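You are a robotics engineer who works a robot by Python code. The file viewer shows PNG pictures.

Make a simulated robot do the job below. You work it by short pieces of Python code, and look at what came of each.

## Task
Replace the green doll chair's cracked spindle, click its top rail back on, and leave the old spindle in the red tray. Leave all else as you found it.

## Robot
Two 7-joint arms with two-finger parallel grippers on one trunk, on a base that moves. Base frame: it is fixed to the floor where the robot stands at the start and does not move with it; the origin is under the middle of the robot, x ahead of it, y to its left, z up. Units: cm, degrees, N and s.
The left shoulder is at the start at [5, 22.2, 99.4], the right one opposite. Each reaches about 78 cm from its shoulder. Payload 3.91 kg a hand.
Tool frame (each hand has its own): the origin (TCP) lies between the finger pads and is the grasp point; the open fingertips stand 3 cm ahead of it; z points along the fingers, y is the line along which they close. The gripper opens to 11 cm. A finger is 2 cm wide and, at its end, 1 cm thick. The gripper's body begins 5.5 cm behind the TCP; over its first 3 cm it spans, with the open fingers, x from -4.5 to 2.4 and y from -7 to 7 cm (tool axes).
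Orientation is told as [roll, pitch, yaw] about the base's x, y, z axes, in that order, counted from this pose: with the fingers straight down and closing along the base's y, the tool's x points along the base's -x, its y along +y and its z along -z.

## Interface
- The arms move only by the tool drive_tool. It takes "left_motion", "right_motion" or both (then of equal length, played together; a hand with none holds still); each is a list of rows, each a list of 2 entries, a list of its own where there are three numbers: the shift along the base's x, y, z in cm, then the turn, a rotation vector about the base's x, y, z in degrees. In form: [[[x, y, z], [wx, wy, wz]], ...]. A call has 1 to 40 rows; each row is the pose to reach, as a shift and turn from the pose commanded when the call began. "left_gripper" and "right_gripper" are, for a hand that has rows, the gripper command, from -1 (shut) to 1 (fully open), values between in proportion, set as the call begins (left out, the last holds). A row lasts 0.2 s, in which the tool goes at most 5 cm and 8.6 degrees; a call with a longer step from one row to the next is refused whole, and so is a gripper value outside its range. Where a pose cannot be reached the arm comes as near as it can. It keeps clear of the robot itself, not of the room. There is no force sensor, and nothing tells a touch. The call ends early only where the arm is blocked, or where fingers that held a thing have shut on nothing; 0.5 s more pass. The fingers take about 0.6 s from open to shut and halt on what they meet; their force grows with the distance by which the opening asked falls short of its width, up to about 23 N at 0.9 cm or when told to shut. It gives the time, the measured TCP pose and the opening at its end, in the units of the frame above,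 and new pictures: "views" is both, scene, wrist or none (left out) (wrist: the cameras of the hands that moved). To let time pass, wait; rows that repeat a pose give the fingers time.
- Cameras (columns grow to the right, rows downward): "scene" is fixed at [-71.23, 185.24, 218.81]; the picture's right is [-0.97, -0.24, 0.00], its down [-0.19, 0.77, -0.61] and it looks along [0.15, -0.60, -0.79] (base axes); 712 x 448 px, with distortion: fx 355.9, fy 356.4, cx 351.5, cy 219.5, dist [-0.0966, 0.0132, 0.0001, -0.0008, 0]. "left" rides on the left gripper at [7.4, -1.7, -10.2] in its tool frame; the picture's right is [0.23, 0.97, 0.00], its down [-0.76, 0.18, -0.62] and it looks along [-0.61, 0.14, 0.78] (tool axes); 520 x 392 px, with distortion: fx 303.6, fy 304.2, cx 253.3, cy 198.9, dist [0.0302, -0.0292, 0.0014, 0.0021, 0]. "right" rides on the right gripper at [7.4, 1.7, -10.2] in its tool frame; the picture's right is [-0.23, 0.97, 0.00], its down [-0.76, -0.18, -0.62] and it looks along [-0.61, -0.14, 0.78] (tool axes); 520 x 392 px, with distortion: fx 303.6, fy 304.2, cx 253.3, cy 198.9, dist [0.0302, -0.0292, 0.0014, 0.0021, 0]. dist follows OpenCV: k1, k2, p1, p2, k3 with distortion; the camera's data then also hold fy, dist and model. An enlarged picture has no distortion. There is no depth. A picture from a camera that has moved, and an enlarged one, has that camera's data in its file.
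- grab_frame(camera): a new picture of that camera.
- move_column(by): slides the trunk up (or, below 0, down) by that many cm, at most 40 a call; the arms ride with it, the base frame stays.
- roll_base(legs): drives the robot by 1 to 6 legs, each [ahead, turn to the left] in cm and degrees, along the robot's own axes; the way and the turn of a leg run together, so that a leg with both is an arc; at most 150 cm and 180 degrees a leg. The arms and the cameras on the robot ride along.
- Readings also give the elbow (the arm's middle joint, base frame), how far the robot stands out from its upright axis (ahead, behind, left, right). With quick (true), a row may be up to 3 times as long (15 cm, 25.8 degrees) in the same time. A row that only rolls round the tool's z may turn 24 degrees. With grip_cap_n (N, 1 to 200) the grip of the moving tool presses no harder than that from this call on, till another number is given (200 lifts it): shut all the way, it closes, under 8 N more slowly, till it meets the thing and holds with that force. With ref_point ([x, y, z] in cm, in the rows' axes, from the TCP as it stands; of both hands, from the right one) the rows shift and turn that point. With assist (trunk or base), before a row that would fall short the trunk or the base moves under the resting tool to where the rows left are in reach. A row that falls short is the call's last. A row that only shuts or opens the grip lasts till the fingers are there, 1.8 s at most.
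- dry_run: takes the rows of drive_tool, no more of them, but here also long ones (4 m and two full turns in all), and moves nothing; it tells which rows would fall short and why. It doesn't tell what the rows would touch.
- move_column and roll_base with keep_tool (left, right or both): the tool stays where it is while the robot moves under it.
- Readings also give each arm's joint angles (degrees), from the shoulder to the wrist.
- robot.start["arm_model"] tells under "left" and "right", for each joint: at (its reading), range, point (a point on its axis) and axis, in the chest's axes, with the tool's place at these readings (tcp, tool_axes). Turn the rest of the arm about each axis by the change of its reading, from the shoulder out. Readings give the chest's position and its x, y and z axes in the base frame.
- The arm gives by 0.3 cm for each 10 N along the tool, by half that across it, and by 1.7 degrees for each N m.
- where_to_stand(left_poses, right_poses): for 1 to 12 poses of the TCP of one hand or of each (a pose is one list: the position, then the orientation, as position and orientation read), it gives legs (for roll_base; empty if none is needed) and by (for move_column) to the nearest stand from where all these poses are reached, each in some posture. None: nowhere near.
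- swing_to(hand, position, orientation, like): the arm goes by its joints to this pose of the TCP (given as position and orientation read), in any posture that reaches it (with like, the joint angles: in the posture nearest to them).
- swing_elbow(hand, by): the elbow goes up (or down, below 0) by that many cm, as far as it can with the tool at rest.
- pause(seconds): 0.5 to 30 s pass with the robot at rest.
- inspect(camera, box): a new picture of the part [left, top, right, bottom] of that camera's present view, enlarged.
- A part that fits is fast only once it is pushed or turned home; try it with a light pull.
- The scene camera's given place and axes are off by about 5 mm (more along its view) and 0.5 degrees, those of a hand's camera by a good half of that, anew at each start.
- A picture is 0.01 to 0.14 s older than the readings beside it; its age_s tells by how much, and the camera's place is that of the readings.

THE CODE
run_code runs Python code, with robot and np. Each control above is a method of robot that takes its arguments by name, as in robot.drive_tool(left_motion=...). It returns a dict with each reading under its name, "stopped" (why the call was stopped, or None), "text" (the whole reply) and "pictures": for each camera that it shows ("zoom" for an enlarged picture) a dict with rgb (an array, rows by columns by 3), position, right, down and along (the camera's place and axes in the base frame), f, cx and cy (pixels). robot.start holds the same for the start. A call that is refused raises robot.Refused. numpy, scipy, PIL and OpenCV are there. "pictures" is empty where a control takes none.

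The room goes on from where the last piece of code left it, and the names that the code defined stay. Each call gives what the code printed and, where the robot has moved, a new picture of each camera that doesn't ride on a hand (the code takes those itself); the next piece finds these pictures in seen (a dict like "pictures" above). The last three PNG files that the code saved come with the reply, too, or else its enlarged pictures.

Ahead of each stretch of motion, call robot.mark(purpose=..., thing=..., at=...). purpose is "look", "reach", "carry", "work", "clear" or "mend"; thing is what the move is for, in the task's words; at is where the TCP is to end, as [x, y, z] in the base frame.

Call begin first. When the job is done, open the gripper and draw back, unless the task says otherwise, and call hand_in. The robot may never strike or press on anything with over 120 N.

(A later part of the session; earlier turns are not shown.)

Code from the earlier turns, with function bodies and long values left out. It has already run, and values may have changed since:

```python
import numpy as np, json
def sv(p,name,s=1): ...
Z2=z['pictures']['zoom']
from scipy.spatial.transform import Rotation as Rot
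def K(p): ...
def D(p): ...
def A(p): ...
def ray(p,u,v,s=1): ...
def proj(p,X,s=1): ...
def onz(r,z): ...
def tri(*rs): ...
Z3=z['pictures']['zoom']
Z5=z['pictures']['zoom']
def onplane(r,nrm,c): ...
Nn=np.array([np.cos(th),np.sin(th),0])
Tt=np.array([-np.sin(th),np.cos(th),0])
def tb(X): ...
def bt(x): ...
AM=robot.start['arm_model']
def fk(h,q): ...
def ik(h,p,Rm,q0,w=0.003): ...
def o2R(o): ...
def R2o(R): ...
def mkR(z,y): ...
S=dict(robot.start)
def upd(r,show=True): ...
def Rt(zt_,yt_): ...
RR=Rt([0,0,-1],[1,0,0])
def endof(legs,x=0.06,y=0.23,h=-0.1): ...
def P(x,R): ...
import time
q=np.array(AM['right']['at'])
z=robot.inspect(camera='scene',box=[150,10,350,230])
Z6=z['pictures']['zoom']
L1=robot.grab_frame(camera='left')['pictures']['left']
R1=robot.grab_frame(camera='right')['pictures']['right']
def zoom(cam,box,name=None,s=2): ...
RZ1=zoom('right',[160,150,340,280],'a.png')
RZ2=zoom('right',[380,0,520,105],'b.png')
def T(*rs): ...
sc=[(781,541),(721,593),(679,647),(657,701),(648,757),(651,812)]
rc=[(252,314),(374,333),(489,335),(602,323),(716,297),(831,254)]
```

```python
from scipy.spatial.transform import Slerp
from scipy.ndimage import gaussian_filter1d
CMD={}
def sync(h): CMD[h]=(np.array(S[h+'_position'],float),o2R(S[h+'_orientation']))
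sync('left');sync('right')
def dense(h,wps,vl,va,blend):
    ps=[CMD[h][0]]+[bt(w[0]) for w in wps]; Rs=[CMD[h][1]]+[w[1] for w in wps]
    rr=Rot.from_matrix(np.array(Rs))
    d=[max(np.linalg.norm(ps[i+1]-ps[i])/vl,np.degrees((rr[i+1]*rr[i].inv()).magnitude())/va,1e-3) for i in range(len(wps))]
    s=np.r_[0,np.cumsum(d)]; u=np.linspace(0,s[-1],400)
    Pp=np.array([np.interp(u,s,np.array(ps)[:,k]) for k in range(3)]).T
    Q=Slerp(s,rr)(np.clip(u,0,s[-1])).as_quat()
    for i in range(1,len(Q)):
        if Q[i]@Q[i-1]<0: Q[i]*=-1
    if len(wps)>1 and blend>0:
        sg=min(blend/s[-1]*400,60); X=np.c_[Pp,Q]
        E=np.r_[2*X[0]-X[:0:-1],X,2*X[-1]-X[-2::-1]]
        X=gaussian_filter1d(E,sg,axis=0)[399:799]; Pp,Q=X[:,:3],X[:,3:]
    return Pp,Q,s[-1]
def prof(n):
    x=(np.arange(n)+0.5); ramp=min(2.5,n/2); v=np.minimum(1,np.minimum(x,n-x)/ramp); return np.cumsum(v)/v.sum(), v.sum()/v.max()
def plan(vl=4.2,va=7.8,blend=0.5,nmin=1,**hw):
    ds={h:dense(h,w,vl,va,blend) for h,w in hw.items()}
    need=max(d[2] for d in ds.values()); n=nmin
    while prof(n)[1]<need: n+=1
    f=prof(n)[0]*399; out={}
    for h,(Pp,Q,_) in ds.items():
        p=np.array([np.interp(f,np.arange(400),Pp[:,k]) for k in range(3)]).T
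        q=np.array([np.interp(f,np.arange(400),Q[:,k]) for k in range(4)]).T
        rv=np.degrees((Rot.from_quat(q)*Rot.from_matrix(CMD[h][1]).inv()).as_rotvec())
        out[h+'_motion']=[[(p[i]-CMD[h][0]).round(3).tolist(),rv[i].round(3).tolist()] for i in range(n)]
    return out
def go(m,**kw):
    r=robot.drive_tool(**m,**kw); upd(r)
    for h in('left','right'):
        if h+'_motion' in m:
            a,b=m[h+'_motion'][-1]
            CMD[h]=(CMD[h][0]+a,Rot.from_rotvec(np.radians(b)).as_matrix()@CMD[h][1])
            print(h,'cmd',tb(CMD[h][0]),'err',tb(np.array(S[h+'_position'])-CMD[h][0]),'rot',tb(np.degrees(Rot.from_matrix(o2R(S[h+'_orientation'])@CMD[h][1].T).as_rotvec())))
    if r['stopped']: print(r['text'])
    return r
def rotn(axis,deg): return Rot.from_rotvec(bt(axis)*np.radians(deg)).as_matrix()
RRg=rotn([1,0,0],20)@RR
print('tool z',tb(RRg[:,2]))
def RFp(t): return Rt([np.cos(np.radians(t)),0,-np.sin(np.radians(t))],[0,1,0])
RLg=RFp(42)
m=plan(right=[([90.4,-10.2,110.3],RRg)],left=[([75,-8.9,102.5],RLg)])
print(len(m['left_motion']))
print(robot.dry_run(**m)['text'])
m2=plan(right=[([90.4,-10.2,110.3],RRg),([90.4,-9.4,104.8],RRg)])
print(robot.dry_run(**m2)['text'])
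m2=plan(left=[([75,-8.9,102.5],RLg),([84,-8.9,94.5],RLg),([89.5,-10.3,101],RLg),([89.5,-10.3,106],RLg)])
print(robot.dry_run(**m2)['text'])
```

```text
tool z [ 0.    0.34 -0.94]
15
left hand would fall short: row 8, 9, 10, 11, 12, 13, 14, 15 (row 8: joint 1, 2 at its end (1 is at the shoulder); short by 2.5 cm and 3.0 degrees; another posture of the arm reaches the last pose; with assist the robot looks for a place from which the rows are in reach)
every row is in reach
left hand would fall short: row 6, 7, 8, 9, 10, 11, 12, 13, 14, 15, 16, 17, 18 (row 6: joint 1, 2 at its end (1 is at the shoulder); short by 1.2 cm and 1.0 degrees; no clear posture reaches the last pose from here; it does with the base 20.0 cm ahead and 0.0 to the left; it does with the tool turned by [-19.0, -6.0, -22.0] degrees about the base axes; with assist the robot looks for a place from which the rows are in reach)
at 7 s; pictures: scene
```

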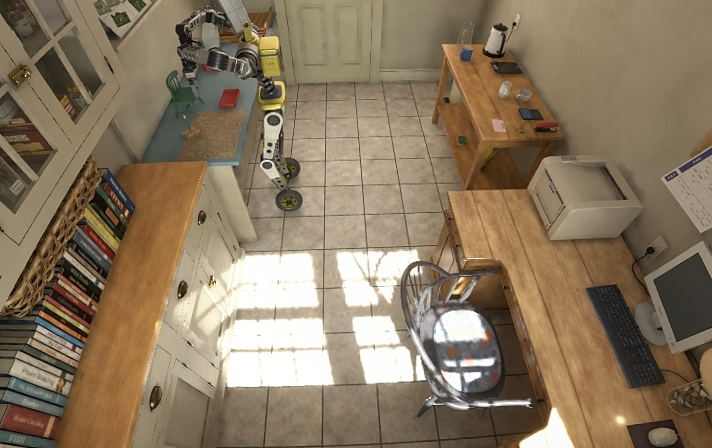

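```python
def chest(): return np.array(S['chest position'],float),np.array(S['chest axes'],float).T
def chest():
    c=np.array(S['chest position'],float); Rm=np.array(S['chest axes'],float).T
    return c,Rot.from_matrix(Rm).as_matrix()
def IK(h,x,Rm,q0,w=0.003):
    c,C=chest(); return ik(h,C.T@(bt(x)-c),C.T@Rm,np.array(q0,float),w)
def FK(h,q):
    c,C=chest(); p,Rm,pts=fk(h,q); return tb(C@p+c),C@Rm,tb(pts@C.T+c)
print(FK('left',S['left_joint angles'])[0],S['chest axes'])
rng=np.random.default_rng(0)
def sols(h,x,Rm,n=25):
    rg=np.array(AM[h]['range']); out=[]
    for i in range(n):
        q,e=IK(h,x,Rm,rng.uniform(rg[:,0],rg[:,1]),0.0005)
        if e<0.1: out.append(q)
    return sorted(out,key=lambda q:q[0])
np.set_printoptions(precision=1,suppress=True,linewidth=160)
for x in ([75,-8.9,102.5],[89.5,-10.3,105]):
    print(x)
    for q in sols('left',x,RLg): print(q,FK('left',q)[2][3])
np.set_printoptions(precision=2)
```

```text
[ 59.5   24.01 117.44] [[0.9278, 0.3731, -0.0001], [-0.3731, 0.9278, 0.0], [0.0001, 0.0001, 1.0]]
[75, -8.9, 102.5]
[ 23.6 -21.  -47.8  99.8 -28.9 -94.   35.5] [45.7  8.6 98. ]
[  23.6  -21.   -47.8   99.8  151.1   94.  -144.5] [45.7  8.6 98. ]
[  53.1   -3.7  -71.7   99.8    5.1 -101.3   69.6] [ 56.8  17.9 105.2]
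[  65.5   -0.9  -82.4   99.8 -162.    98.7  -97.4] [ 59.8  19.5 110.4]
[  71.    -0.4  -87.1   99.8 -156.7   96.7  -92.1] [ 60.8  19.9 112.8]
[ 77.2  -0.4 -92.5  99.8  29.1 -93.8  93.7] [ 61.6  20.  115.8]
[  99.1   -5.  -111.4   99.8   47.1  -79.5  111.9] [ 62.1  17.7 126.4]
[  99.8   -5.3 -112.    99.8 -132.4   78.9  -67.6] [ 62.   17.5 126.7]
[ 101.1   -5.9 -113.1   99.8 -131.4   77.8  -66.6] [ 61.9  17.3 127.4]
[ 101.7   -6.1 -113.6   99.8 -130.9   77.3  -66.1] [ 61.8  17.1 127.6]
[ 124.9  -21.  -132.2   99.8 -114.8   53.8  -49.7] [ 56.6   9.6 137. ]
[ 124.9  -21.  -132.2   99.8   65.2  -53.8  130.3] [ 56.6   9.6 137. ]
[ 124.9  -21.  -132.2   99.8   65.2  -53.8  130.3] [ 56.6   9.6 137. ]
[89.5, -10.3, 105]
[ 55.6 -21.  -44.8  61.3  -6.6 -79.1  45.3] [ 56.8   9.7 108.2]
[ 55.6 -21.  -44.8  61.3  -6.6 -79.1  45.3] [ 56.8   9.7 108.2]
[ 55.6 -21.  -44.8  61.3  -6.6 -79.1  45.3] [ 56.8   9.7 108.2]
[ 78.8  -9.9 -83.2  61.3  31.3 -73.5  71.1] [ 61.5  15.  117. ]
[ 88.7 -10.1 -98.4  61.3  45.3 -67.2  79.6] [ 62.   15.  121.5]
[  96.   -11.9 -109.8   61.3   55.6  -61.3   85. ] [ 61.8  14.2 124.8]
[  98.7  -12.9 -114.1   61.3   59.5  -58.8   86.7] [ 61.6  13.7 126. ]
[ 102.3  -14.7 -120.1   61.3 -115.    55.2  -91. ] [ 61.2  12.8 127.5]
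[ 104.5  -16.  -123.7   61.3 -111.5   52.9  -89.8] [ 60.8  12.2 128.4]
[ 104.7  -16.1 -124.    61.3   68.7  -52.7   90.4] [ 60.8  12.2 128.5]
[ 106.7  -17.5 -127.5   61.3   72.2  -50.4   91.4] [ 60.5  11.5 129.3]
at 7 s; pictures: none, as the robot has not moved
```

```python
np.set_printoptions(precision=1)
q0=np.array(S['left_joint angles'])
for tgt,seed in [([73,-8.9,103],[95,-4,-108,100,-135,82,-72]),([73,-8.9,103],[75,0,-90,100,-153,95,-88])]:
    q1,e=IK('left',tgt,RLg,seed); print(q1,e)
    for f in np.linspace(0,1,9):
        p,Rm,pts=FK('left',q0+(q1-q0)*f); print('  ',p,tb(Rm[:,2]),'elb',pts[3],'wr',pts[5])
RLt=Rt([0,-np.cos(np.radians(55)),-np.sin(np.radians(55))],[-1,0,0])
def track(h,q,wps):
    for (a,Ra),(b,Rb) in zip(wps[:-1],wps[1:]):
        sl=Slerp([0,1],Rot.from_matrix([Ra,Rb]))
        for f in np.linspace(0,1,13)[1:]:
            q,e=IK(h,np.array(a)*(1-f)+np.array(b)*f,sl(f).as_matrix(),q)
            if round(f*12)%4==0: print(np.array(a)*(1-f)+np.array(b)*f,q,round(e,2),FK(h,q)[2][3])
    return q
q1,e=IK('left',[73,-8.9,103],RLg,[90,-4,-105,100,-140,85,-75])
track('left',q1,[([73,-8.9,103],RLg),([84,-8.9,94.5],RLg),([89.5,-10.3,105],RLg),([72,-12,103],RLg),([58.7,-16,84],RLt),([62,0,98],RFp(70)),([76,17.7,91],RLg)])
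np.set_printoptions(precision=2)
```

```text
[  95.9   -3.9 -107.4  103.7 -135.3   85.6  -68.7] 0.00022276264463194645
   [ 59.5  24.  117.4] [ 0. -0. -1.] elb [ 38.1  43.1 139.9] wr [ 59.5  24.  136.4]
   [ 60.7  31.8 115.9] [ 0.1 -0.1 -1. ] elb [ 32.8  47.3 133.5] wr [ 58.3  33.7 134.6]
   [ 61.9  35.  111. ] [ 0.2 -0.2 -1. ] elb [ 31.5  49.2 125.1] wr [ 58.2  39.1 129.2]
   [ 64.7  32.3 105.2] [ 0.2 -0.3 -0.9] elb [ 34.4  48.8 117.1] wr [ 60.8  38.5 122.8]
   [ 68.6  24.6 101.3] [ 0.2 -0.4 -0.9] elb [ 40.9  46.1 111.7] wr [ 65.2  32.  118.5]
   [ 71.5  14.2 100.1] [ 0.2 -0.4 -0.9] elb [ 49.   41.1 110.1] wr [ 68.4  21.1 117.5]
   [ 72.6   4.  100.6] [ 0.2 -0.2 -0.9] elb [ 56.4  34.5 112.6] wr [ 68.    8.7 118.5]
   [ 72.5  -3.9 101.6] [ 0.5 -0.1 -0.9] elb [ 61.2  26.6 118.2] wr [ 63.9  -2.1 118.4]
   [ 73.   -8.9 103. ] [ 0.7 -0.  -0.7] elb [ 62.3  18.3 124.9] wr [ 58.9  -8.9 115.7]
[  74.8   -0.5  -90.5  103.7 -152.9   98.6  -86.5] 0.00016258606410134068
   [ 59.5  24.  117.4] [ 0. -0. -1.] elb [ 38.1  43.1 139.9] wr [ 59.5  24.  136.4]
   [ 60.8  32.4 115.5] [ 0.1 -0.  -1. ] elb [ 33.3  47.2 133.6] wr [ 58.6  33.3 134.4]
   [ 61.4  36.8 110.3] [ 0.2 -0.1 -1. ] elb [ 31.6  49.2 125.6] wr [ 58.4  38.9 128.9]
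   [ 63.3  35.9 103.6] [ 0.2 -0.2 -1. ] elb [ 33.5  48.9 117.4] wr [ 60.3  39.3 122.1]
   [66.6 30.2 98.2] [ 0.1 -0.2 -1. ] elb [ 38.4  46.4 110.8] wr [ 63.9  34.2 116.6]
   [70.4 21.  95.7] [ 0.2 -0.2 -1. ] elb [ 45.3  41.8 107.1] wr [ 67.4  24.6 114.1]
   [73.1 10.5 96.2] [ 0.3 -0.1 -1. ] elb [ 52.4  35.5 106.9] wr [ 68.3  12.6 114.5]
   [74.   0.3 99. ] [ 0.5 -0.  -0.9] elb [ 58.2  27.9 109.7] wr [ 65.2   0.6 115.8]
   [ 73.   -8.9 103. ] [ 0.7 -0.  -0.7] elb [ 61.3  19.8 114.6] wr [ 58.9  -8.9 115.7]
[ 76.7  -8.9 100.2] [  88.4   -2.9 -106.6   95.2 -141.7   81.9  -75.4] 0.0 [ 62.3  18.8 121.1]
[80.3 -8.9 97.3] [  85.4   -4.2 -108.8   85.3 -143.6   74.5  -78.5] 0.0 [ 62.2  18.1 119.4]
[84.  -8.9 94.5] [  81.8   -6.7 -110.5   73.4 -144.5   66.7  -82.2] 0.0 [ 61.9  16.8 117.6]
[85.8 -9.4 98. ] [  85.2   -7.4 -107.6   70.7 -140.1   66.3  -87.2] 0.0 [ 62.1  16.4 119.4]
[ 87.7  -9.8 101.5] [  88.2   -8.6 -104.7   66.8 -135.8   65.9  -92.7] 0.0 [ 62.1  15.8 121. ]
[ 89.5 -10.3 105. ] [  90.9  -10.5 -101.8   61.3 -131.6   65.5  -98.8] 0.0 [ 62.   14.8 122.5]
[ 83.7 -10.9 104.3] [  91.9   -7.4 -102.8   77.4 -134.7   73.7  -88. ] 0.0 [ 62.2  16.4 123. ]
[ 77.8 -11.4 103.7] [  92.1   -7.  -103.4   89.7 -136.4   81.7  -79.1] 0.0 [ 62.2  16.6 123.1]
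[ 72. -12. 103.] [  91.6   -8.9 -103.8   99.2 -137.2   89.8  -71. ] 0.0 [ 62.1  15.7 122.8]
[ 67.6 -13.3  96.7] [  76.4   -7.6  -95.7   95.  -130.6   89.2  -49.3] 0.0 [ 61.3  16.2 115.4]
[ 63.1 -14.7  90.3] [  59.6   -1.3  -89.1   95.  -129.6   78.5  -29.1] 0.0 [ 58.3  19.2 107.4]
[ 58.7 -16.   84. ] [  39.7    6.9  -83.1   94.8 -131.9   58.6  -13.8] 0.0 [51.6 22.9 99.7]
[ 59.8 -10.7  88.7] [  55.3    9.4  -87.8  103.4 -123.    73.7  -34.1] 0.0 [ 56.6  24.6 105.6]
[60.9 -5.3 93.3] [  69.2   11.6  -92.5  112.6 -119.5   85.   -54.1] 0.0 [ 59.7  26.  111.9]
[62.  0. 98.] [  82.1   15.8  -97.8  124.4 -121.2   91.3  -75.2] 0.0 [ 60.7  28.3 118.2]
[66.7  5.9 95.7] [  81.9   28.  -104.9  126.1 -136.5   83.5  -80. ] 0.0 [ 58.2  34.2 118.1]
[71.3 11.8 93.3] [  80.1   38.6 -110.6  123.1 -152.5   72.8  -83.2] 0.0 [ 54.9  38.7 117.6]
[76.  17.7 91. ] [  91.5   39.1 -129.5  114.3 -162.    57.2  -71.9] 1.15 [ 55.   39.2 121.8]
at 7 s; pictures: none, as the robot has not moved
```

```python
def g(w): return float(np.clip(w/5.5-1,-1,1))
def mark(p,th,x): robot.mark(purpose=p,thing=th,at=bt(x).round(1).tolist())
mark('reach','top rail',[90.4,-9.4,104.8])
r=go(plan(right=[([90.4,-10.2,110.3],RRg)]),right_gripper=g(4.5))
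R2=robot.grab_frame(camera='right')['pictures']['right']; sv(R2,'b.png',2)
Z9=zoom('scene',[152,48,208,106],'a.png')
```

```text
stopped: None t 10.5
left tb [ 59.58  24.03 117.39] o [-0.1, 0.0, 21.9] w 11.02 q [-18.7, 127.4, 37.3, 124.7, -53.4, 80.7, -130.1] elb [ 38.34  43.07 139.99]
right tb [ 90.28 -10.2  110.21] o [-0.3, 20.1, -73.3] w 4.45 q [98.1, 21.5, -94.9, 50.7, -66.2, 82.0, -56.3] elb [ 65.35 -31.06 126.35]
chest [ 29.55  -3.02 122.42] [29.21, 5.82, 22.1]
right cmd [ 90.4 -10.2 110.3] err [-0.12  0.   -0.09] rot [0.1  0.28 0.  ]
at 11 s; pictures: scene, b.png, a.png
```

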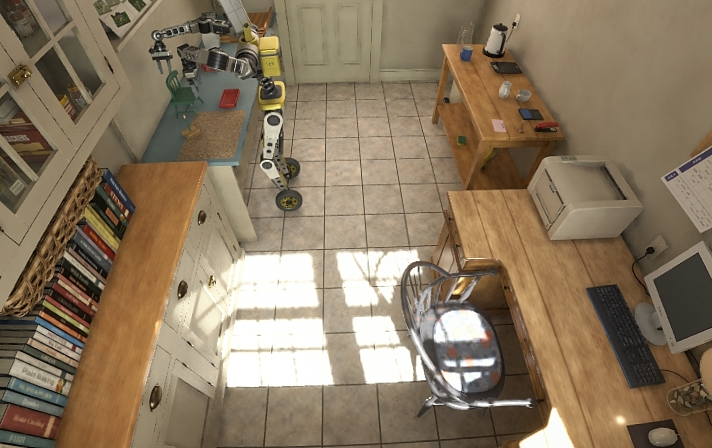

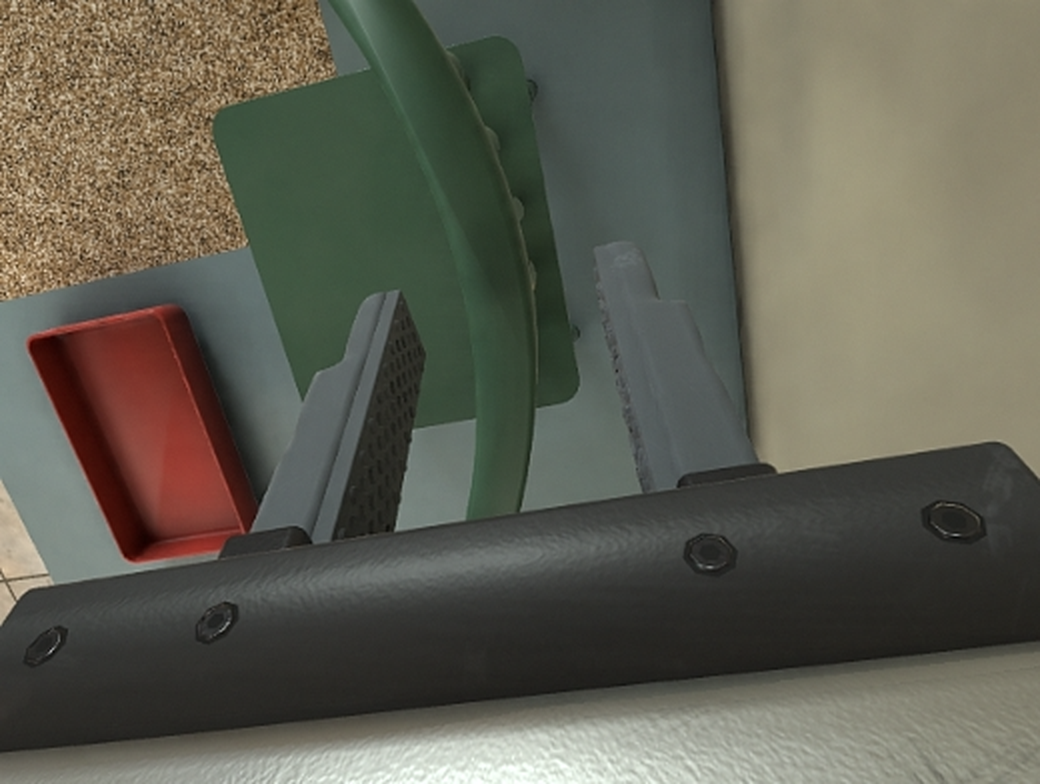

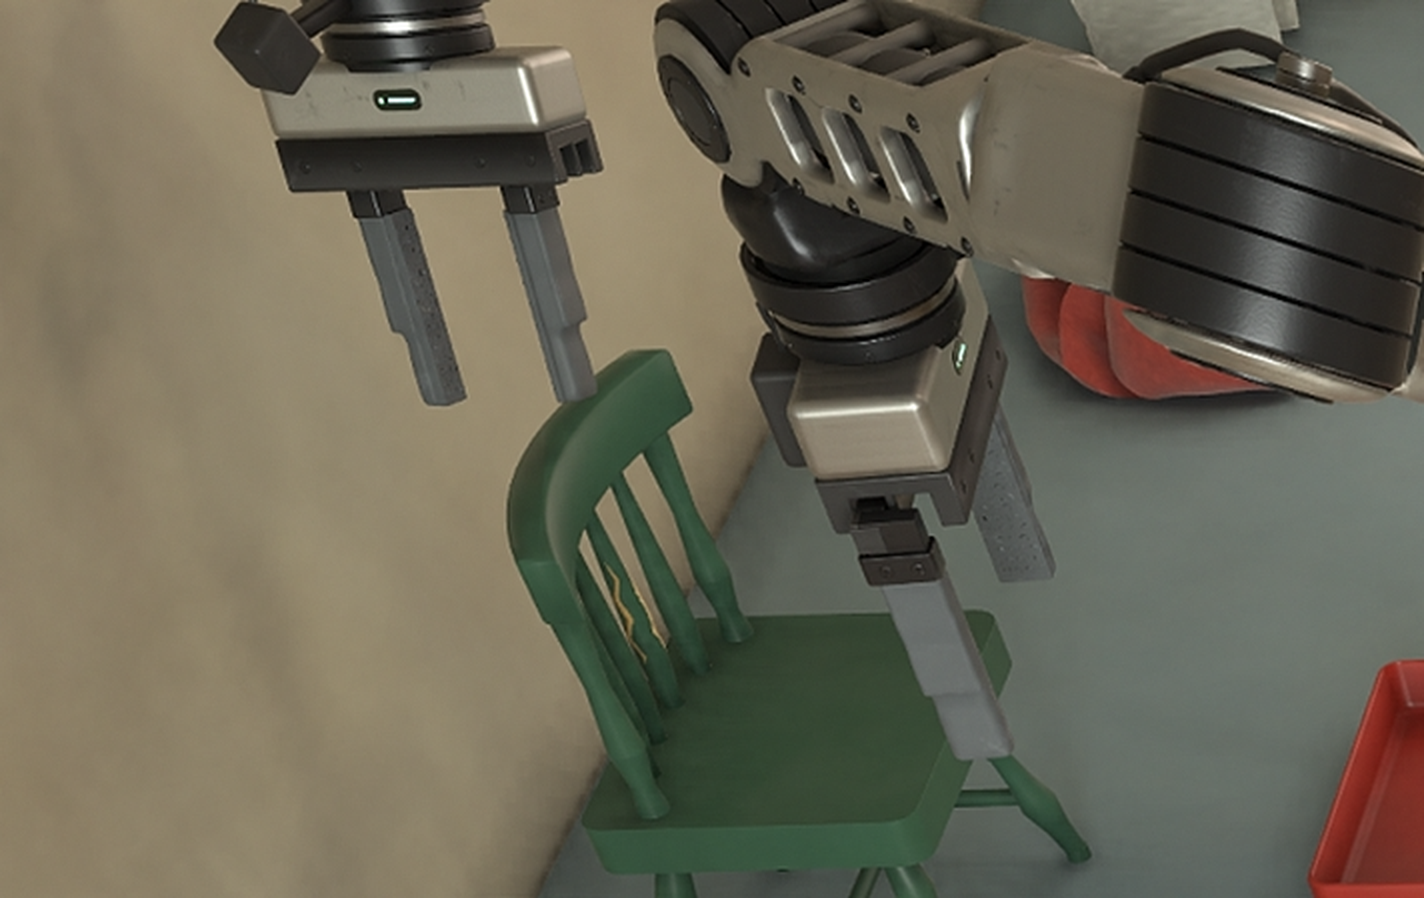

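```python
POSE={}
def pose(h): return np.array(S[h+'_position'],float),o2R(S[h+'_orientation'])
POSE['R2']=pose('right'); POSE['L1']=pose('left')
mark('reach','seat of the green doll chair',[84,-8.9,94.6])
tgt=[72.5,-8.9,104.5]
q1,e=IK('left',tgt,RLg,[95,-4,-106,103,-135,85,-70]); print(q1,e,FK('left',q1)[2][3])
r=upd(robot.swing_to(hand='left',position=bt(tgt).round(2).tolist(),orientation=R2o(RLg).round(2).tolist(),like=q1.round(1).tolist()))
CMD['left']=(bt(tgt),RLg)
L2=robot.grab_frame(camera='left')['pictures']['left']; sv(L2,'b.png',2); POSE['L2']=pose('left')
Z10=zoom('scene',[152,48,232,126],'a.png')
```

```text
[  96.77   -3.38 -105.11  105.12 -134.01   87.54  -69.63] 0.00010338717694404833 [ 62.21  18.52 125.4 ]
Traceback (most recent call last):
  File "code22", line 8, in <module>
    r=upd(robot.swing_to(hand='left',position=bt(tgt).round(2).tolist(),orientation=R2o(RLg).round(2).tolist(),like=q1.round(1).tolist()))
          ~~~~~~~~~~~~~~^^^^^^^^^^^^^^^^^^^^^^^^^^^^^^^^^^^^^^^^^^^^^^^^^^^^^^^^^^^^^^^^^^^^^^^^^^^^^^^^^^^^^^^^^^^^^^^^^^^^^^^^^^^^^^^^^
Refused: it found no way there; nothing moved
at 11 s; pictures: scene
```

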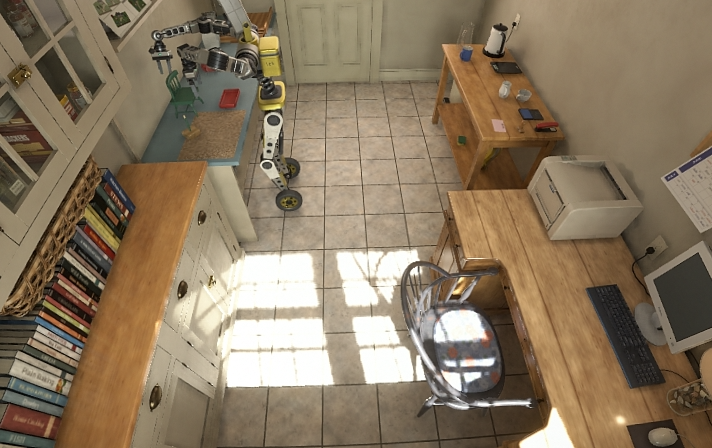

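```python
q0=np.array(S['left_joint angles']); p0=tb(S['left_position'])
cands=[]
for tgt in ([72.5,-8.9,104.5],[72,-6,103],[72,-2,103],[70,4,104]):
  for seed in ([95,0,-104,103,-135,85,-70],[110,0,-115,103,-120,70,-60],[120,-5,-125,103,-110,60,-50]):
    q1,e=IK('left',tgt,RLg,seed); tr=np.array([FK('left',q0+(q1-q0)*f)[0] for f in np.linspace(0,1,41)])
    d=np.array(tgt)-p0; u=np.clip((tr-p0)@d/(d@d),0,1); dev=np.linalg.norm(tr-p0-u[:,None]*d,axis=1).max()
    dev2=np.linalg.norm(tr-p0-np.linspace(0,1,41)[:,None]*d,axis=1).max()
    print(tgt,q1.round(0),'dev',dev.round(1),dev2.round(1),'zmin',tr[:,2].min().round(1),'spare',np.linalg.norm(tr-[76.8,17.8,94.3],axis=1).min().round(1),'elb',FK('left',q1)[2][3].round(0))
    cands.append((tgt,q1))
print(robot.dry_run(**plan(left=[([72.5,-8.9,104.5],RLg)]))['text'])
print(robot.dry_run(**plan(left=[([84,-8.9,94.6],RLg)]))['text'])
```

```text
[72.5, -8.9, 104.5] [  96.   -3. -105.  105. -135.   88.  -70.] dev 16.1 21.8 zmin 101.1 spare 9.0 elb [ 62.  19. 125.]
[72.5, -8.9, 104.5] [ 112.   -9. -116.  105. -124.   75.  -59.] dev 13.1 18.8 zmin 104.2 spare 12.4 elb [ 60.  16. 132.]
[72.5, -8.9, 104.5] [ 123.  -15. -124.  105. -116.   63.  -52.] dev 11.2 16.8 zmin 104.1 spare 15.2 elb [ 58.  12. 137.]
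[72, -6, 103] [  95.    2. -107.  111. -137.   88.  -68.] dev 16.0 20.8 zmin 100.3 spare 9.2 elb [ 62.  21. 125.]
[72, -6, 103] [ 111.   -5. -119.  111. -128.   75.  -56.] dev 13.1 17.9 zmin 102.7 spare 12.1 elb [ 61.  18. 132.]
[72, -6, 103] [ 122.  -12. -127.  111. -122.   64.  -48.] dev 11.2 15.9 zmin 102.6 spare 14.5 elb [ 58.  14. 137.]
[72, -2, 103] [  96.    9. -109.  117. -139.   86.  -68.] dev 15.4 19.6 zmin 100.6 spare 9.8 elb [ 62.  25. 125.]
[72, -2, 103] [ 112.    2. -121.  117. -131.   74.  -56.] dev 12.8 16.8 zmin 102.6 spare 12.3 elb [ 61.  21. 132.]
[72, -2, 103] [ 122.   -6. -130.  117. -127.   63.  -46.] dev 11.1 15.0 zmin 102.5 spare 14.5 elb [ 58.  17. 137.]
[70, 4, 104] [  99.   21. -111.  129. -141.   87.  -68.] dev 14.3 17.5 zmin 101.9 spare 11.9 elb [ 60.  31. 126.]
[70, 4, 104] [ 115.   13. -124.  129. -136.   75.  -54.] dev 12.1 15.1 zmin 103.6 spare 13.8 elb [ 59.  27. 134.]
[70, 4, 104] [ 125.    5. -133.  129. -133.   65.  -44.] dev 10.6 13.5 zmin 103.4 spare 15.4 elb [ 57.  23. 139.]
left hand would fall short: row 6, 7, 8, 9, 10, 11, 12 (row 6: joint 1, 2 at its end (1 is at the shoulder); short by 0.6 cm and 1.0 degrees; another posture of the arm reaches the last pose; with assist the robot looks for a place from which the rows are in reach)
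left hand would fall short: row 7, 8, 9, 10, 11, 12, 13, 14 (row 7: joint 1, 2 at its end (1 is at the shoulder); short by 3.0 cm and 3.0 degrees; another posture of the arm reaches the last pose; with assist the robot looks for a place from which the rows are in reach)
at 11 s; pictures: scene
```

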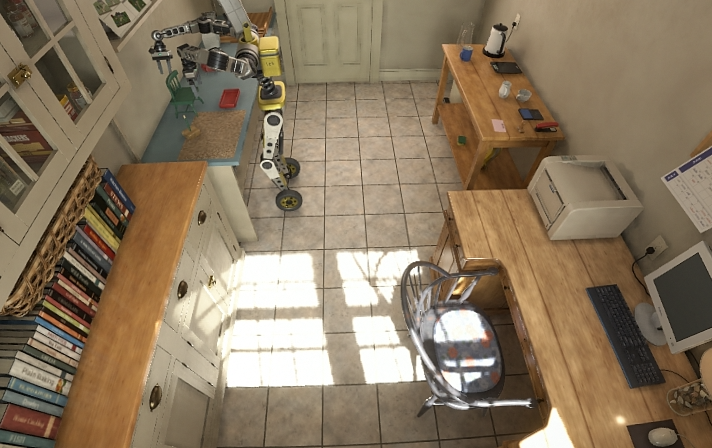

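```python
for tgt,q1 in (cands[4],cands[7],cands[10]):
    try:
        r=upd(robot.swing_to(hand='left',position=bt(tgt).round(2).tolist(),orientation=R2o(RLg).round(2).tolist(),like=q1.round(1).tolist()))
        CMD['left']=(bt(tgt),RLg); print('went to',tgt); break
    except robot.Refused as ex: print(tgt,ex)
L2=robot.grab_frame(camera='left')['pictures']['left']; sv(L2,'b.png',2); POSE['L2']=pose('left')
Z10=zoom('scene',[152,48,232,126],'a.png')
```

```text
[72, -6, 103] it found no way there; nothing moved
[72, -2, 103] it found no way there; nothing moved
[70, 4, 104] it found no way there; nothing moved
at 11 s; pictures: scene, b.png, a.png
```

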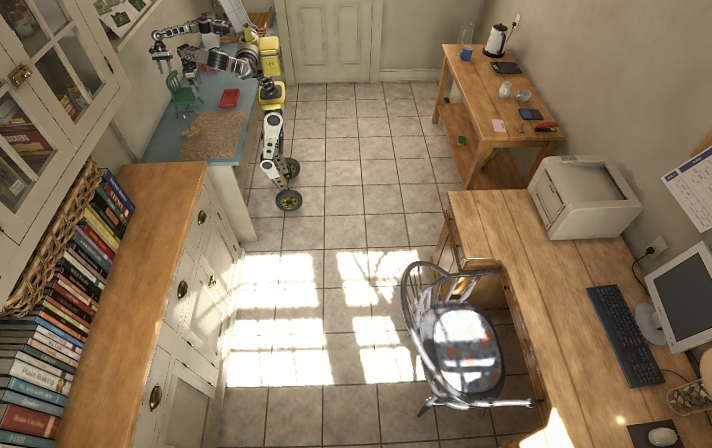

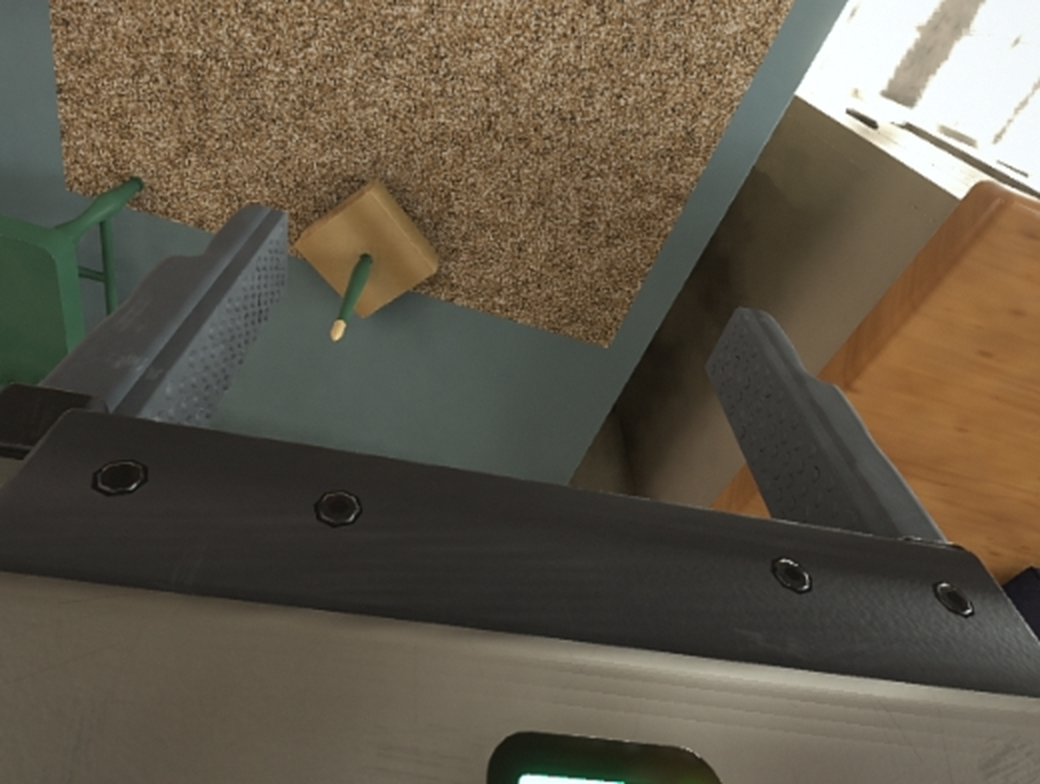

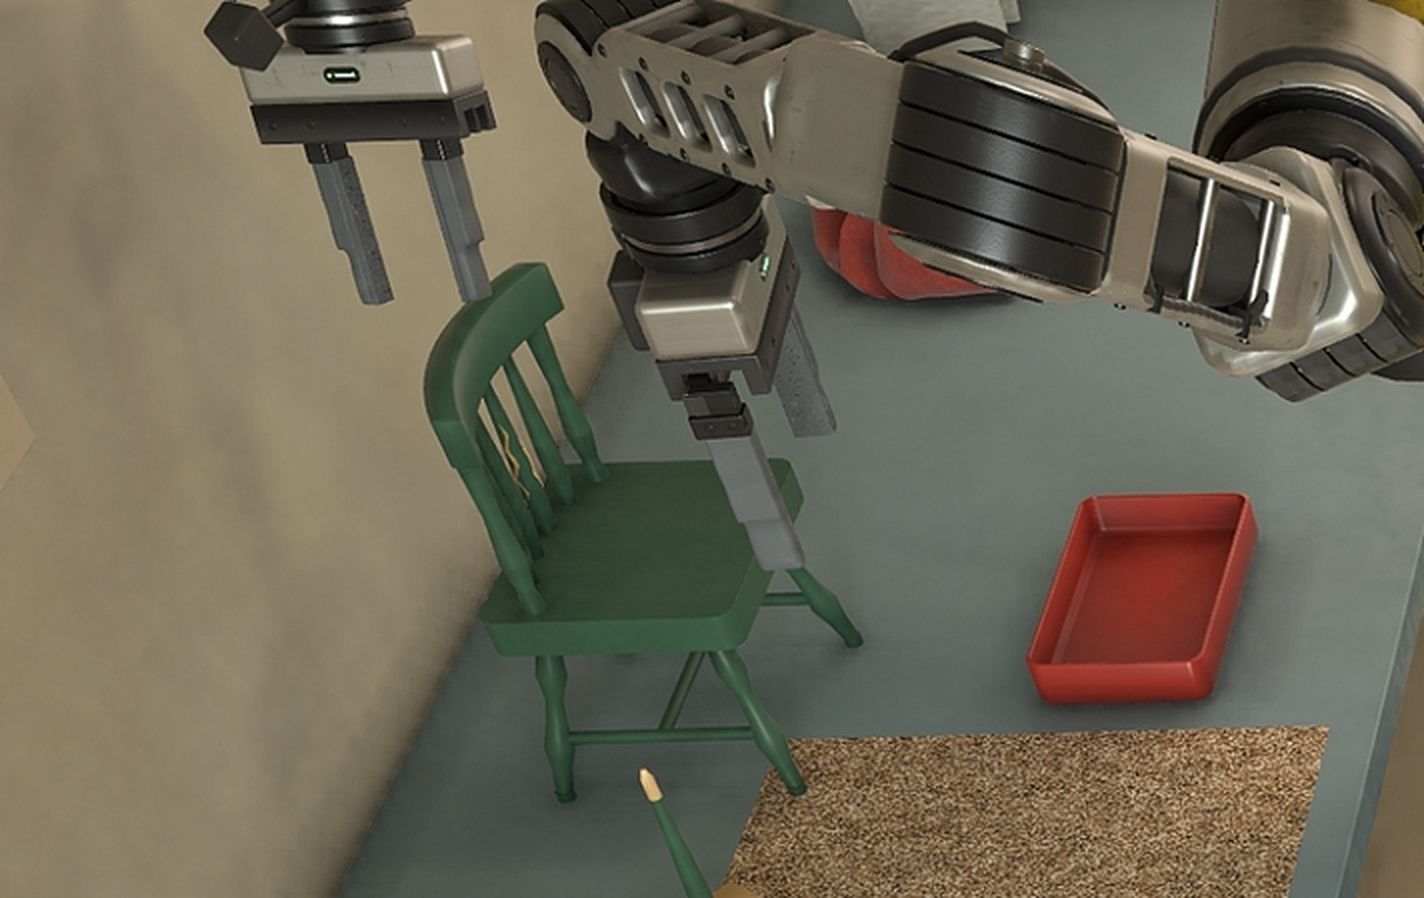

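```python
try: robot.swing_to(hand='left',position=[200,0,100],orientation=[0,0,0])
except robot.Refused as ex: print(ex)
print(R2o(RLg))
for z_ in (90,95,100,105,110): print(z_,tb(onz(ray(Z3,352,628,2),z_)),tb(onz(ray(Z6,212,637,2),z_)))
for t_ in (55,65,75,85): print(t_,tb(onplane(ray(Z6,243,328,2),Tt,t_)))
for tgt in ([72,-6,103],[70,4,104],[68,12,106],[76,17.7,91],[89.5,-10.3,100],[84,-6,94.6]):
    print(tgt,robot.dry_run(**plan(left=[(tgt,RLg)]))['text'])
```

```text
it found no way there; nothing moved
[  0.  -48.   16.8]
90 [56.37 54.9  90.  ] [104.23  53.85  90.  ]
95 [53.62 60.45 95.  ] [99.62 59.45 95.  ]
100 [ 50.86  66.   100.  ] [ 95.    65.04 100.  ]
105 [ 48.1   71.55 105.  ] [ 90.39  70.63 105.  ]
110 [ 45.35  77.11 110.  ] [ 85.77  76.22 110.  ]
55 [ 76.54  55.   135.92]
65 [ 70.16  65.   141.72]
75 [ 63.78  75.   147.52]
85 [ 57.4   85.   153.32]
[72, -6, 103] left hand would fall short: row 6, 7, 8, 9, 10, 11 (row 6: joint 1, 2 at its end (1 is at the shoulder); short by 1.2 cm and 1.0 degrees; another posture of the arm reaches the last pose; with assist the robot looks for a place from which the rows are in reach)
[70, 4, 104] left hand would fall short: row 7, 8, 9 (row 7: joint 1, 2 at its end (1 is at the shoulder); short by 3.6 cm and 6.0 degrees; another posture of the arm reaches the last pose; with assist the robot looks for a place from which the rows are in reach)
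[68, 12, 106] every row is in reach
[76, 17.7, 91] left hand would fall short: row 8, 9, 10 (row 8: joint 1, 2 at its end (1 is at the shoulder); short by 1.7 cm and 2.0 degrees; another posture of the arm reaches the last pose; with assist the robot looks for a place from which the rows are in reach)
[89.5, -10.3, 100] left hand would fall short: row 7, 8, 9, 10, 11, 12, 13, 14, 15 (row 7: joint 1, 2 at its end (1 is at the shoulder); short by 2.2 cm and 2.0 degrees; another posture of the arm reaches the last pose; with assist the robot looks for a place from which the rows are in reach)
[84, -6, 94.6] left hand would fall short: row 7, 8, 9, 10, 11, 12, 13, 14 (row 7: joint 1, 2 at its end (1 is at the shoulder); short by 1.5 cm and 2.0 degrees; another posture of the arm reaches the last pose; with assist the robot looks for a place from which the rows are in reach)
at 11 s; pictures: scene
```

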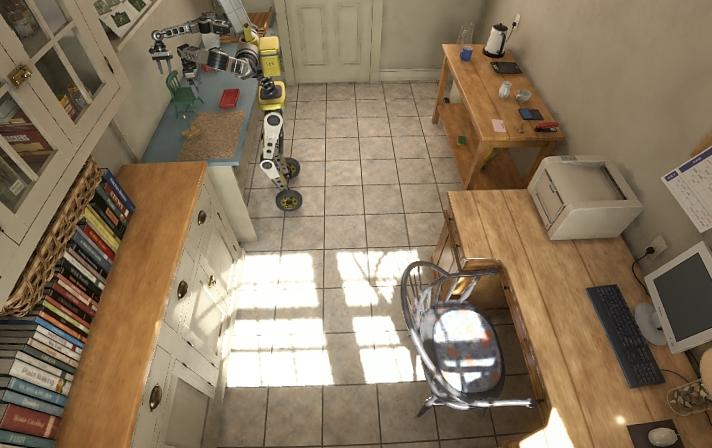

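```python
done=False
for tgt in ([72,-6,106],[70,-3,109],[68,2,111],[66,8,112],[68,14,112]):
  for seed in ([110,5,-115,115,-130,80,-60],[125,0,-128,115,-120,65,-50],[95,10,-104,115,-140,90,-70]):
    q1,e=IK('left',tgt,RLg,seed)
    if e>0.05: continue
    try:
        r=upd(robot.swing_to(hand='left',position=bt(tgt).round(2).tolist(),orientation=R2o(RLg).round(2).tolist(),like=q1.round(1).tolist()))
        CMD['left']=(bt(tgt),RLg); print('went to',tgt,q1); done=True; break
    except robot.Refused as ex: print(tgt,q1.round(0),ex)
  if done: break
if done:
    L2=robot.grab_frame(camera='left')['pictures']['left']; sv(L2,'b.png',2); POSE['L2']=pose('left')
    Z10=zoom('scene',[152,48,232,126],'a.png')
```

```text
[72, -6, 106] [ 109.   -1. -112.  112. -127.   80.  -62.] it found no way there; nothing moved
[72, -6, 106] [ 124.   -9. -123.  112. -118.   65.  -53.] it found no way there; nothing moved
[72, -6, 106] [  95.    3. -101.  112. -136.   91.  -72.] it found no way there; nothing moved
[70, -3, 109] [ 114.    5. -109.  121. -124.   82.  -62.] it found no way there; nothing moved
[70, -3, 109] [ 130.   -2. -121.  121. -116.   66.  -53.] it found no way there; nothing moved
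[70, -3, 109] [  99.    9.  -98.  121. -132.   94.  -72.] it found no way there; nothing moved
[68, 2, 111] [ 118.   15. -109.  132. -122.   82.  -62.] it found no way there; nothing moved
[68, 2, 111] [ 135.    7. -122.  132. -117.   66.  -53.] it found no way there; nothing moved
[68, 2, 111] [ 102.   19.  -97.  132. -129.   95.  -72.] it found no way there; nothing moved
at 11 s; pictures: scene
```

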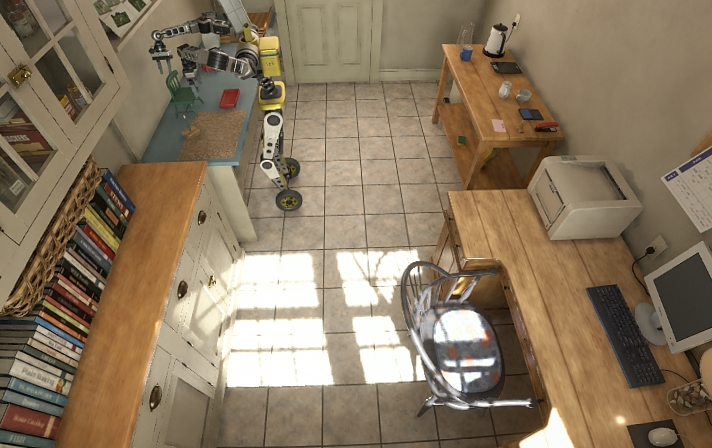

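```python
done=False
for tgt in ([72.5,-8.9,104.5],[72,-4,105],[70,4,106]):
    try:
        t0=time.time()
        r=upd(robot.swing_to(hand='left',position=bt(tgt).round(2).tolist(),orientation=R2o(RLg).round(2).tolist()))
        CMD['left']=(bt(tgt),RLg); print('went to',tgt); done=True; break
    except robot.Refused as ex: print(tgt,ex,round(time.time()-t0,2))
if done:
    L2=robot.grab_frame(camera='left')['pictures']['left']; sv(L2,'b.png',2); POSE['L2']=pose('left')
    Z10=zoom('scene',[152,48,232,126],'a.png')
```

```text
[72.5, -8.9, 104.5] it found no way there; nothing moved 1.62
[72, -4, 105] it found no way there; nothing moved 1.63
[70, 4, 106] it found no way there; nothing moved 1.65
at 11 s; pictures: scene
```

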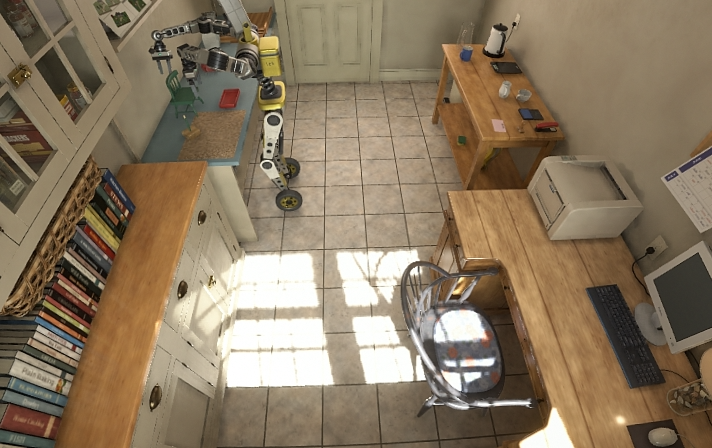

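```python
import itertools
Rl0=CMD['left'][1]; t0=time.time()
ok=[]
for via in itertools.product((50,58,66),(24,34,44),(112,102,94)):
    m=plan(left=[(list(via),RFp(85)),([68,10,101],RFp(70)),([73,-8.9,103],RLg)])
    tx=robot.dry_run(**m)['text']
    print(via,len(m['left_motion']),tx[:20], tx[tx.find('('):tx.find('(')+40])
print(time.time()-t0)
```

```text
(50, 24, 112) 16 left hand would fall (row 4: joint 4 at its end (1 is at the 
(50, 24, 102) 17 left hand would fall (row 4: joint 4 at its end (1 is at the 
(50, 24, 94) 19 left hand would fall (row 5: joint 4 at its end (1 is at the 
(50, 34, 112) 19 left hand would fall (row 7: joint 4 at its end (1 is at the 
(50, 34, 102) 20 left hand would fall (row 6: joint 4 at its end (1 is at the 
(50, 34, 94) 21 every row is in reac h
(50, 44, 112) 23 every row is in reac h
(50, 44, 102) 23 every row is in reac h
(50, 44, 94) 25 every row is in reac h
(58, 24, 112) 14 left hand would fall (row 8: joint 1, 2 at its end (1 is at t
(58, 24, 102) 15 left hand would fall (row 9: joint 1, 2 at its end (1 is at t
(58, 24, 94) 18 left hand would fall (row 12: joint 1, 2 at its end (1 is at 
(58, 34, 112) 17 left hand would fall (row 11: joint 1, 2 at its end (1 is at 
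(58, 34, 102) 18 left hand would fall (row 12: joint 1, 2 at its end (1 is at 
(58, 34, 94) 20 left hand would fall (row 14: joint 1, 2 at its end (1 is at 
(58, 44, 112) 21 every row is in reac h
(58, 44, 102) 22 every row is in reac h
(58, 44, 94) 24 every row is in reac h
(66, 24, 112) 14 left hand would fall (row 8: joint 1, 2 at its end (1 is at t
(66, 24, 102) 15 left hand would fall (row 9: joint 1, 2 at its end (1 is at t
(66, 24, 94) 17 left hand would fall (row 11: joint 1, 2 at its end (1 is at 
(66, 34, 112) 17 left hand would fall (row 11: joint 1, 2 at its end (1 is at 
(66, 34, 102) 18 left hand would fall (row 12: joint 1, 2 at its end (1 is at 
(66, 34, 94) 20 left hand would fall (row 14: joint 1, 2 at its end (1 is at 
(66, 44, 112) 21 left hand would fall (row 15: joint 1, 2 at its end (1 is at 
(66, 44, 102) 22 left hand would fall (row 16: joint 1, 2 at its end (1 is at 
(66, 44, 94) 23 left hand would fall (row 17: joint 1, 2 at its end (1 is at 
3.9826672077178955
at 11 s; pictures: scene
```

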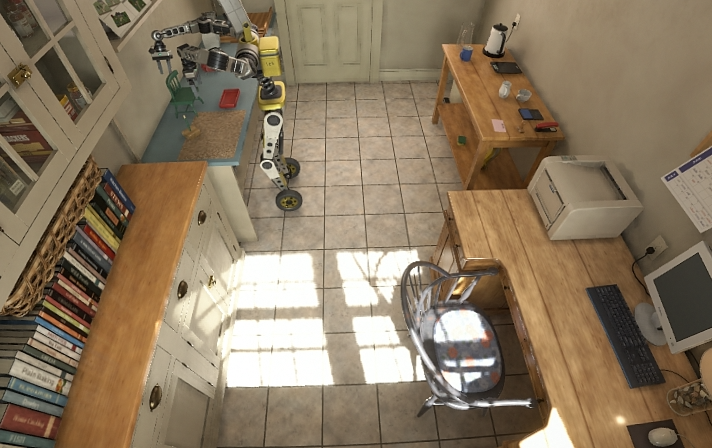

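```python
for via in itertools.product((52,55,58),(37,40,42),(112,107)):
    m=plan(blend=1.2,left=[(list(via),RFp(85)),([65,12,104],RFp(70)),([72.5,-8.9,104],RLg)])
    tx=robot.dry_run(**m)['text']
    tr=np.array([tb(CMD['left'][0]+a) for a,b in m['left_motion']])
    print(via,len(m['left_motion']),tr[:,1].max().round(1),tx[:22], tx[tx.find('('):tx.find('(')+30])
```

```text
(52, 37, 112) 19 33.6 every row is in reach h
(52, 37, 107) 19 33.6 every row is in reach h
(52, 40, 112) 20 36.4 every row is in reach h
(52, 40, 107) 20 36.6 every row is in reach h
(52, 42, 112) 21 38.4 every row is in reach h
(52, 42, 107) 21 38.3 every row is in reach h
(55, 37, 112) 18 33.3 left hand would fall s (row 13: joint 1, 2 at its end
(55, 37, 107) 19 33.5 left hand would fall s (row 13: joint 1, 2 at its end
(55, 40, 112) 20 36.1 left hand would fall s (row 14: joint 1, 2 at its end
(55, 40, 107) 20 36.5 every row is in reach h
(55, 42, 112) 21 38.3 every row is in reach h
(55, 42, 107) 21 38.2 every row is in reach h
(58, 37, 112) 18 33.2 left hand would fall s (row 13: joint 1, 2 at its end
(58, 37, 107) 18 33.5 left hand would fall s (row 13: joint 1, 2 at its end
(58, 40, 112) 19 36.1 left hand would fall s (row 14: joint 1, 2 at its end
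(58, 40, 107) 20 36.4 left hand would fall s (row 14: joint 1, 2 at its end
(58, 42, 112) 20 38.1 left hand would fall s (row 15: joint 1, 2 at its end
(58, 42, 107) 21 38.2 every row is in reach h
at 11 s; pictures: scene
```

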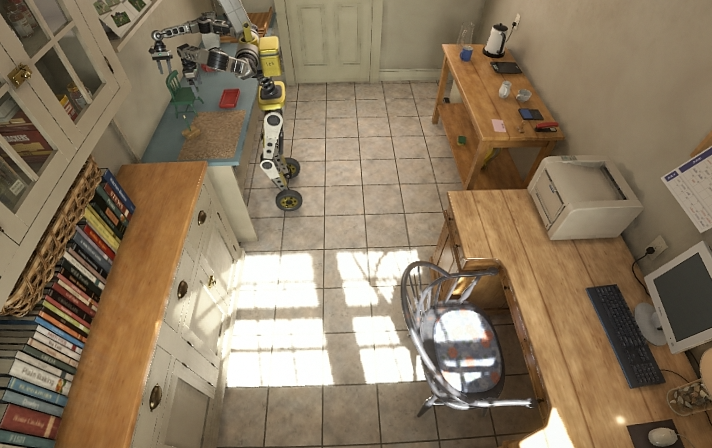

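```python
m=plan(blend=1.2,left=[([53,40,107],RFp(85)),([65,12,104],RFp(70)),([73,-8.9,103.5],RLg)])
tx=robot.dry_run(**m)['text']; print(tx)
if tx.startswith('every'):
    mark('reach','seat of the green doll chair',[84,-8.9,94.6])
    r=go(m)
    L2=robot.grab_frame(camera='left')['pictures']['left']; sv(L2,'b.png',2); POSE['L2']=pose('left')
    Z10=zoom('scene',[152,48,232,126],'a.png')
```

```text
every row is in reach
stopped: None t 15.5
left tb [ 73.08  -8.95 103.53] o [0.3, -48.1, 16.5] w 11.02 q [85.6, -1.5, -98.1, 103.8, -143.3, 93.6, -78.0] elb [ 62.53  19.52 119.73]
right tb [ 90.24 -10.17 110.25] o [0.0, 20.1, -73.3] w 4.45 q [98.1, 21.5, -94.9, 50.9, -66.3, 82.0, -56.3] elb [ 65.53 -31.16 126.34]
chest [ 29.54  -3.03 122.43] [29.21, 5.82, 22.1]
left cmd [ 73.   -8.9 103.5] err [ 0.08 -0.05  0.03] rot [ 0.2  -0.1  -0.08]
at 15 s; pictures: scene, b.png, a.png
```

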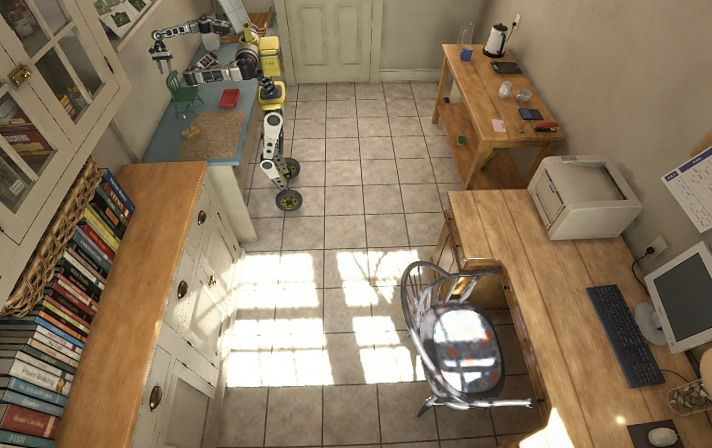

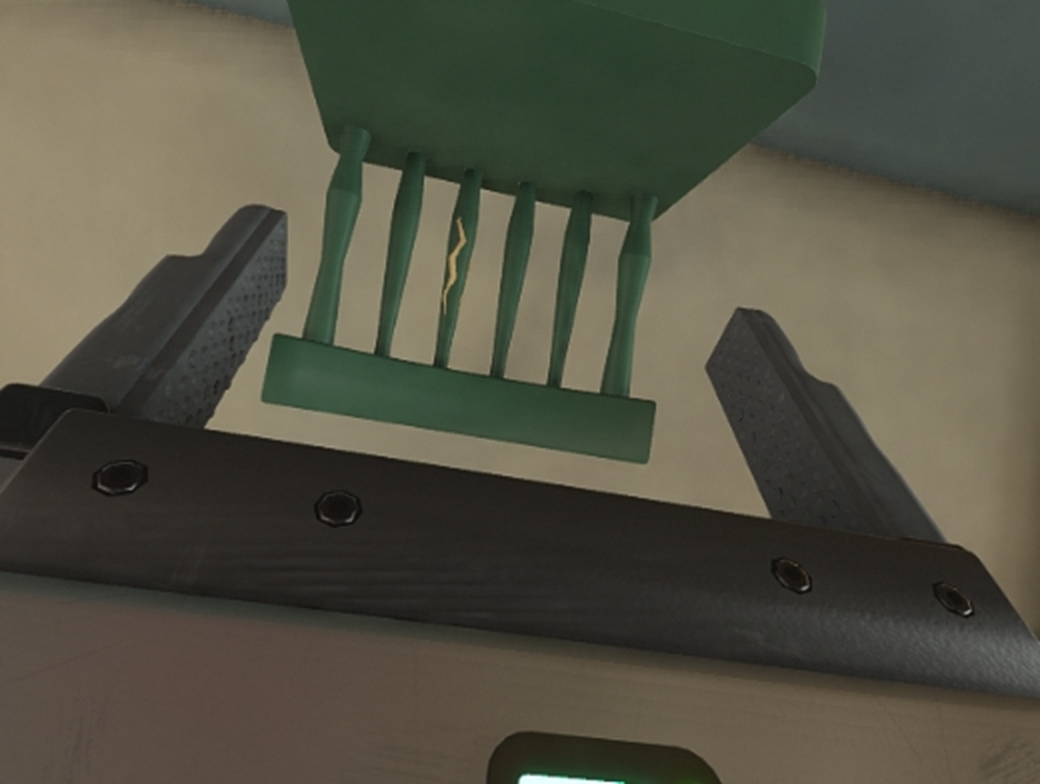

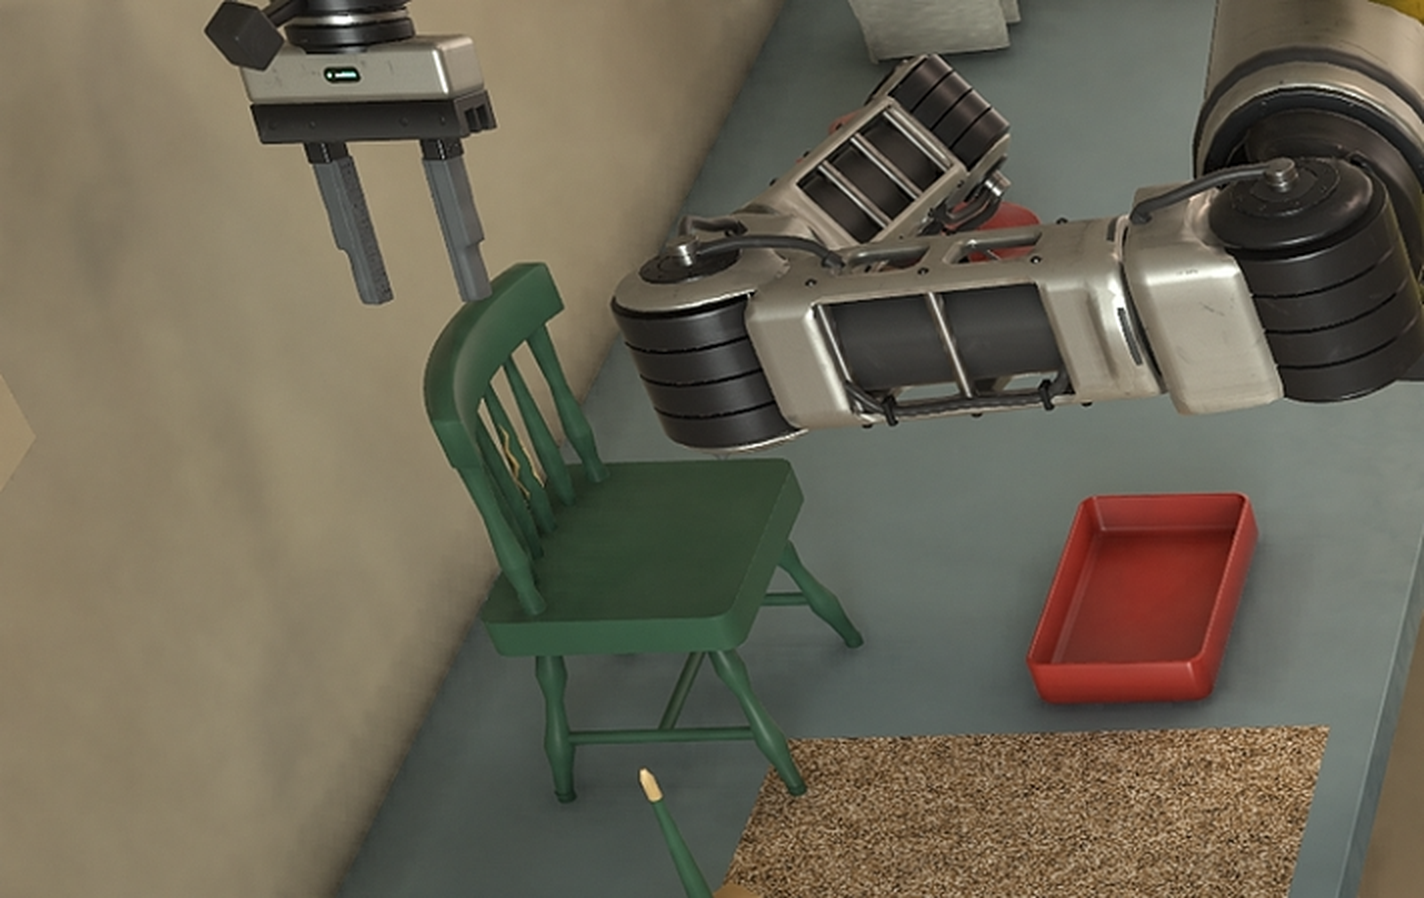

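```python
LZ2=zoom('left',[110,50,350,245],'a.png',2.5); POSE['LZ2']=pose('left')
RZ3=zoom('right',[90,5,350,225],'b.png',2.5); POSE['RZ3']=pose('right')
Z11=zoom('scene',[152,60,196,106],'c.png')
```

```text
at 15 s; pictures: a.png, b.png, c.png
```

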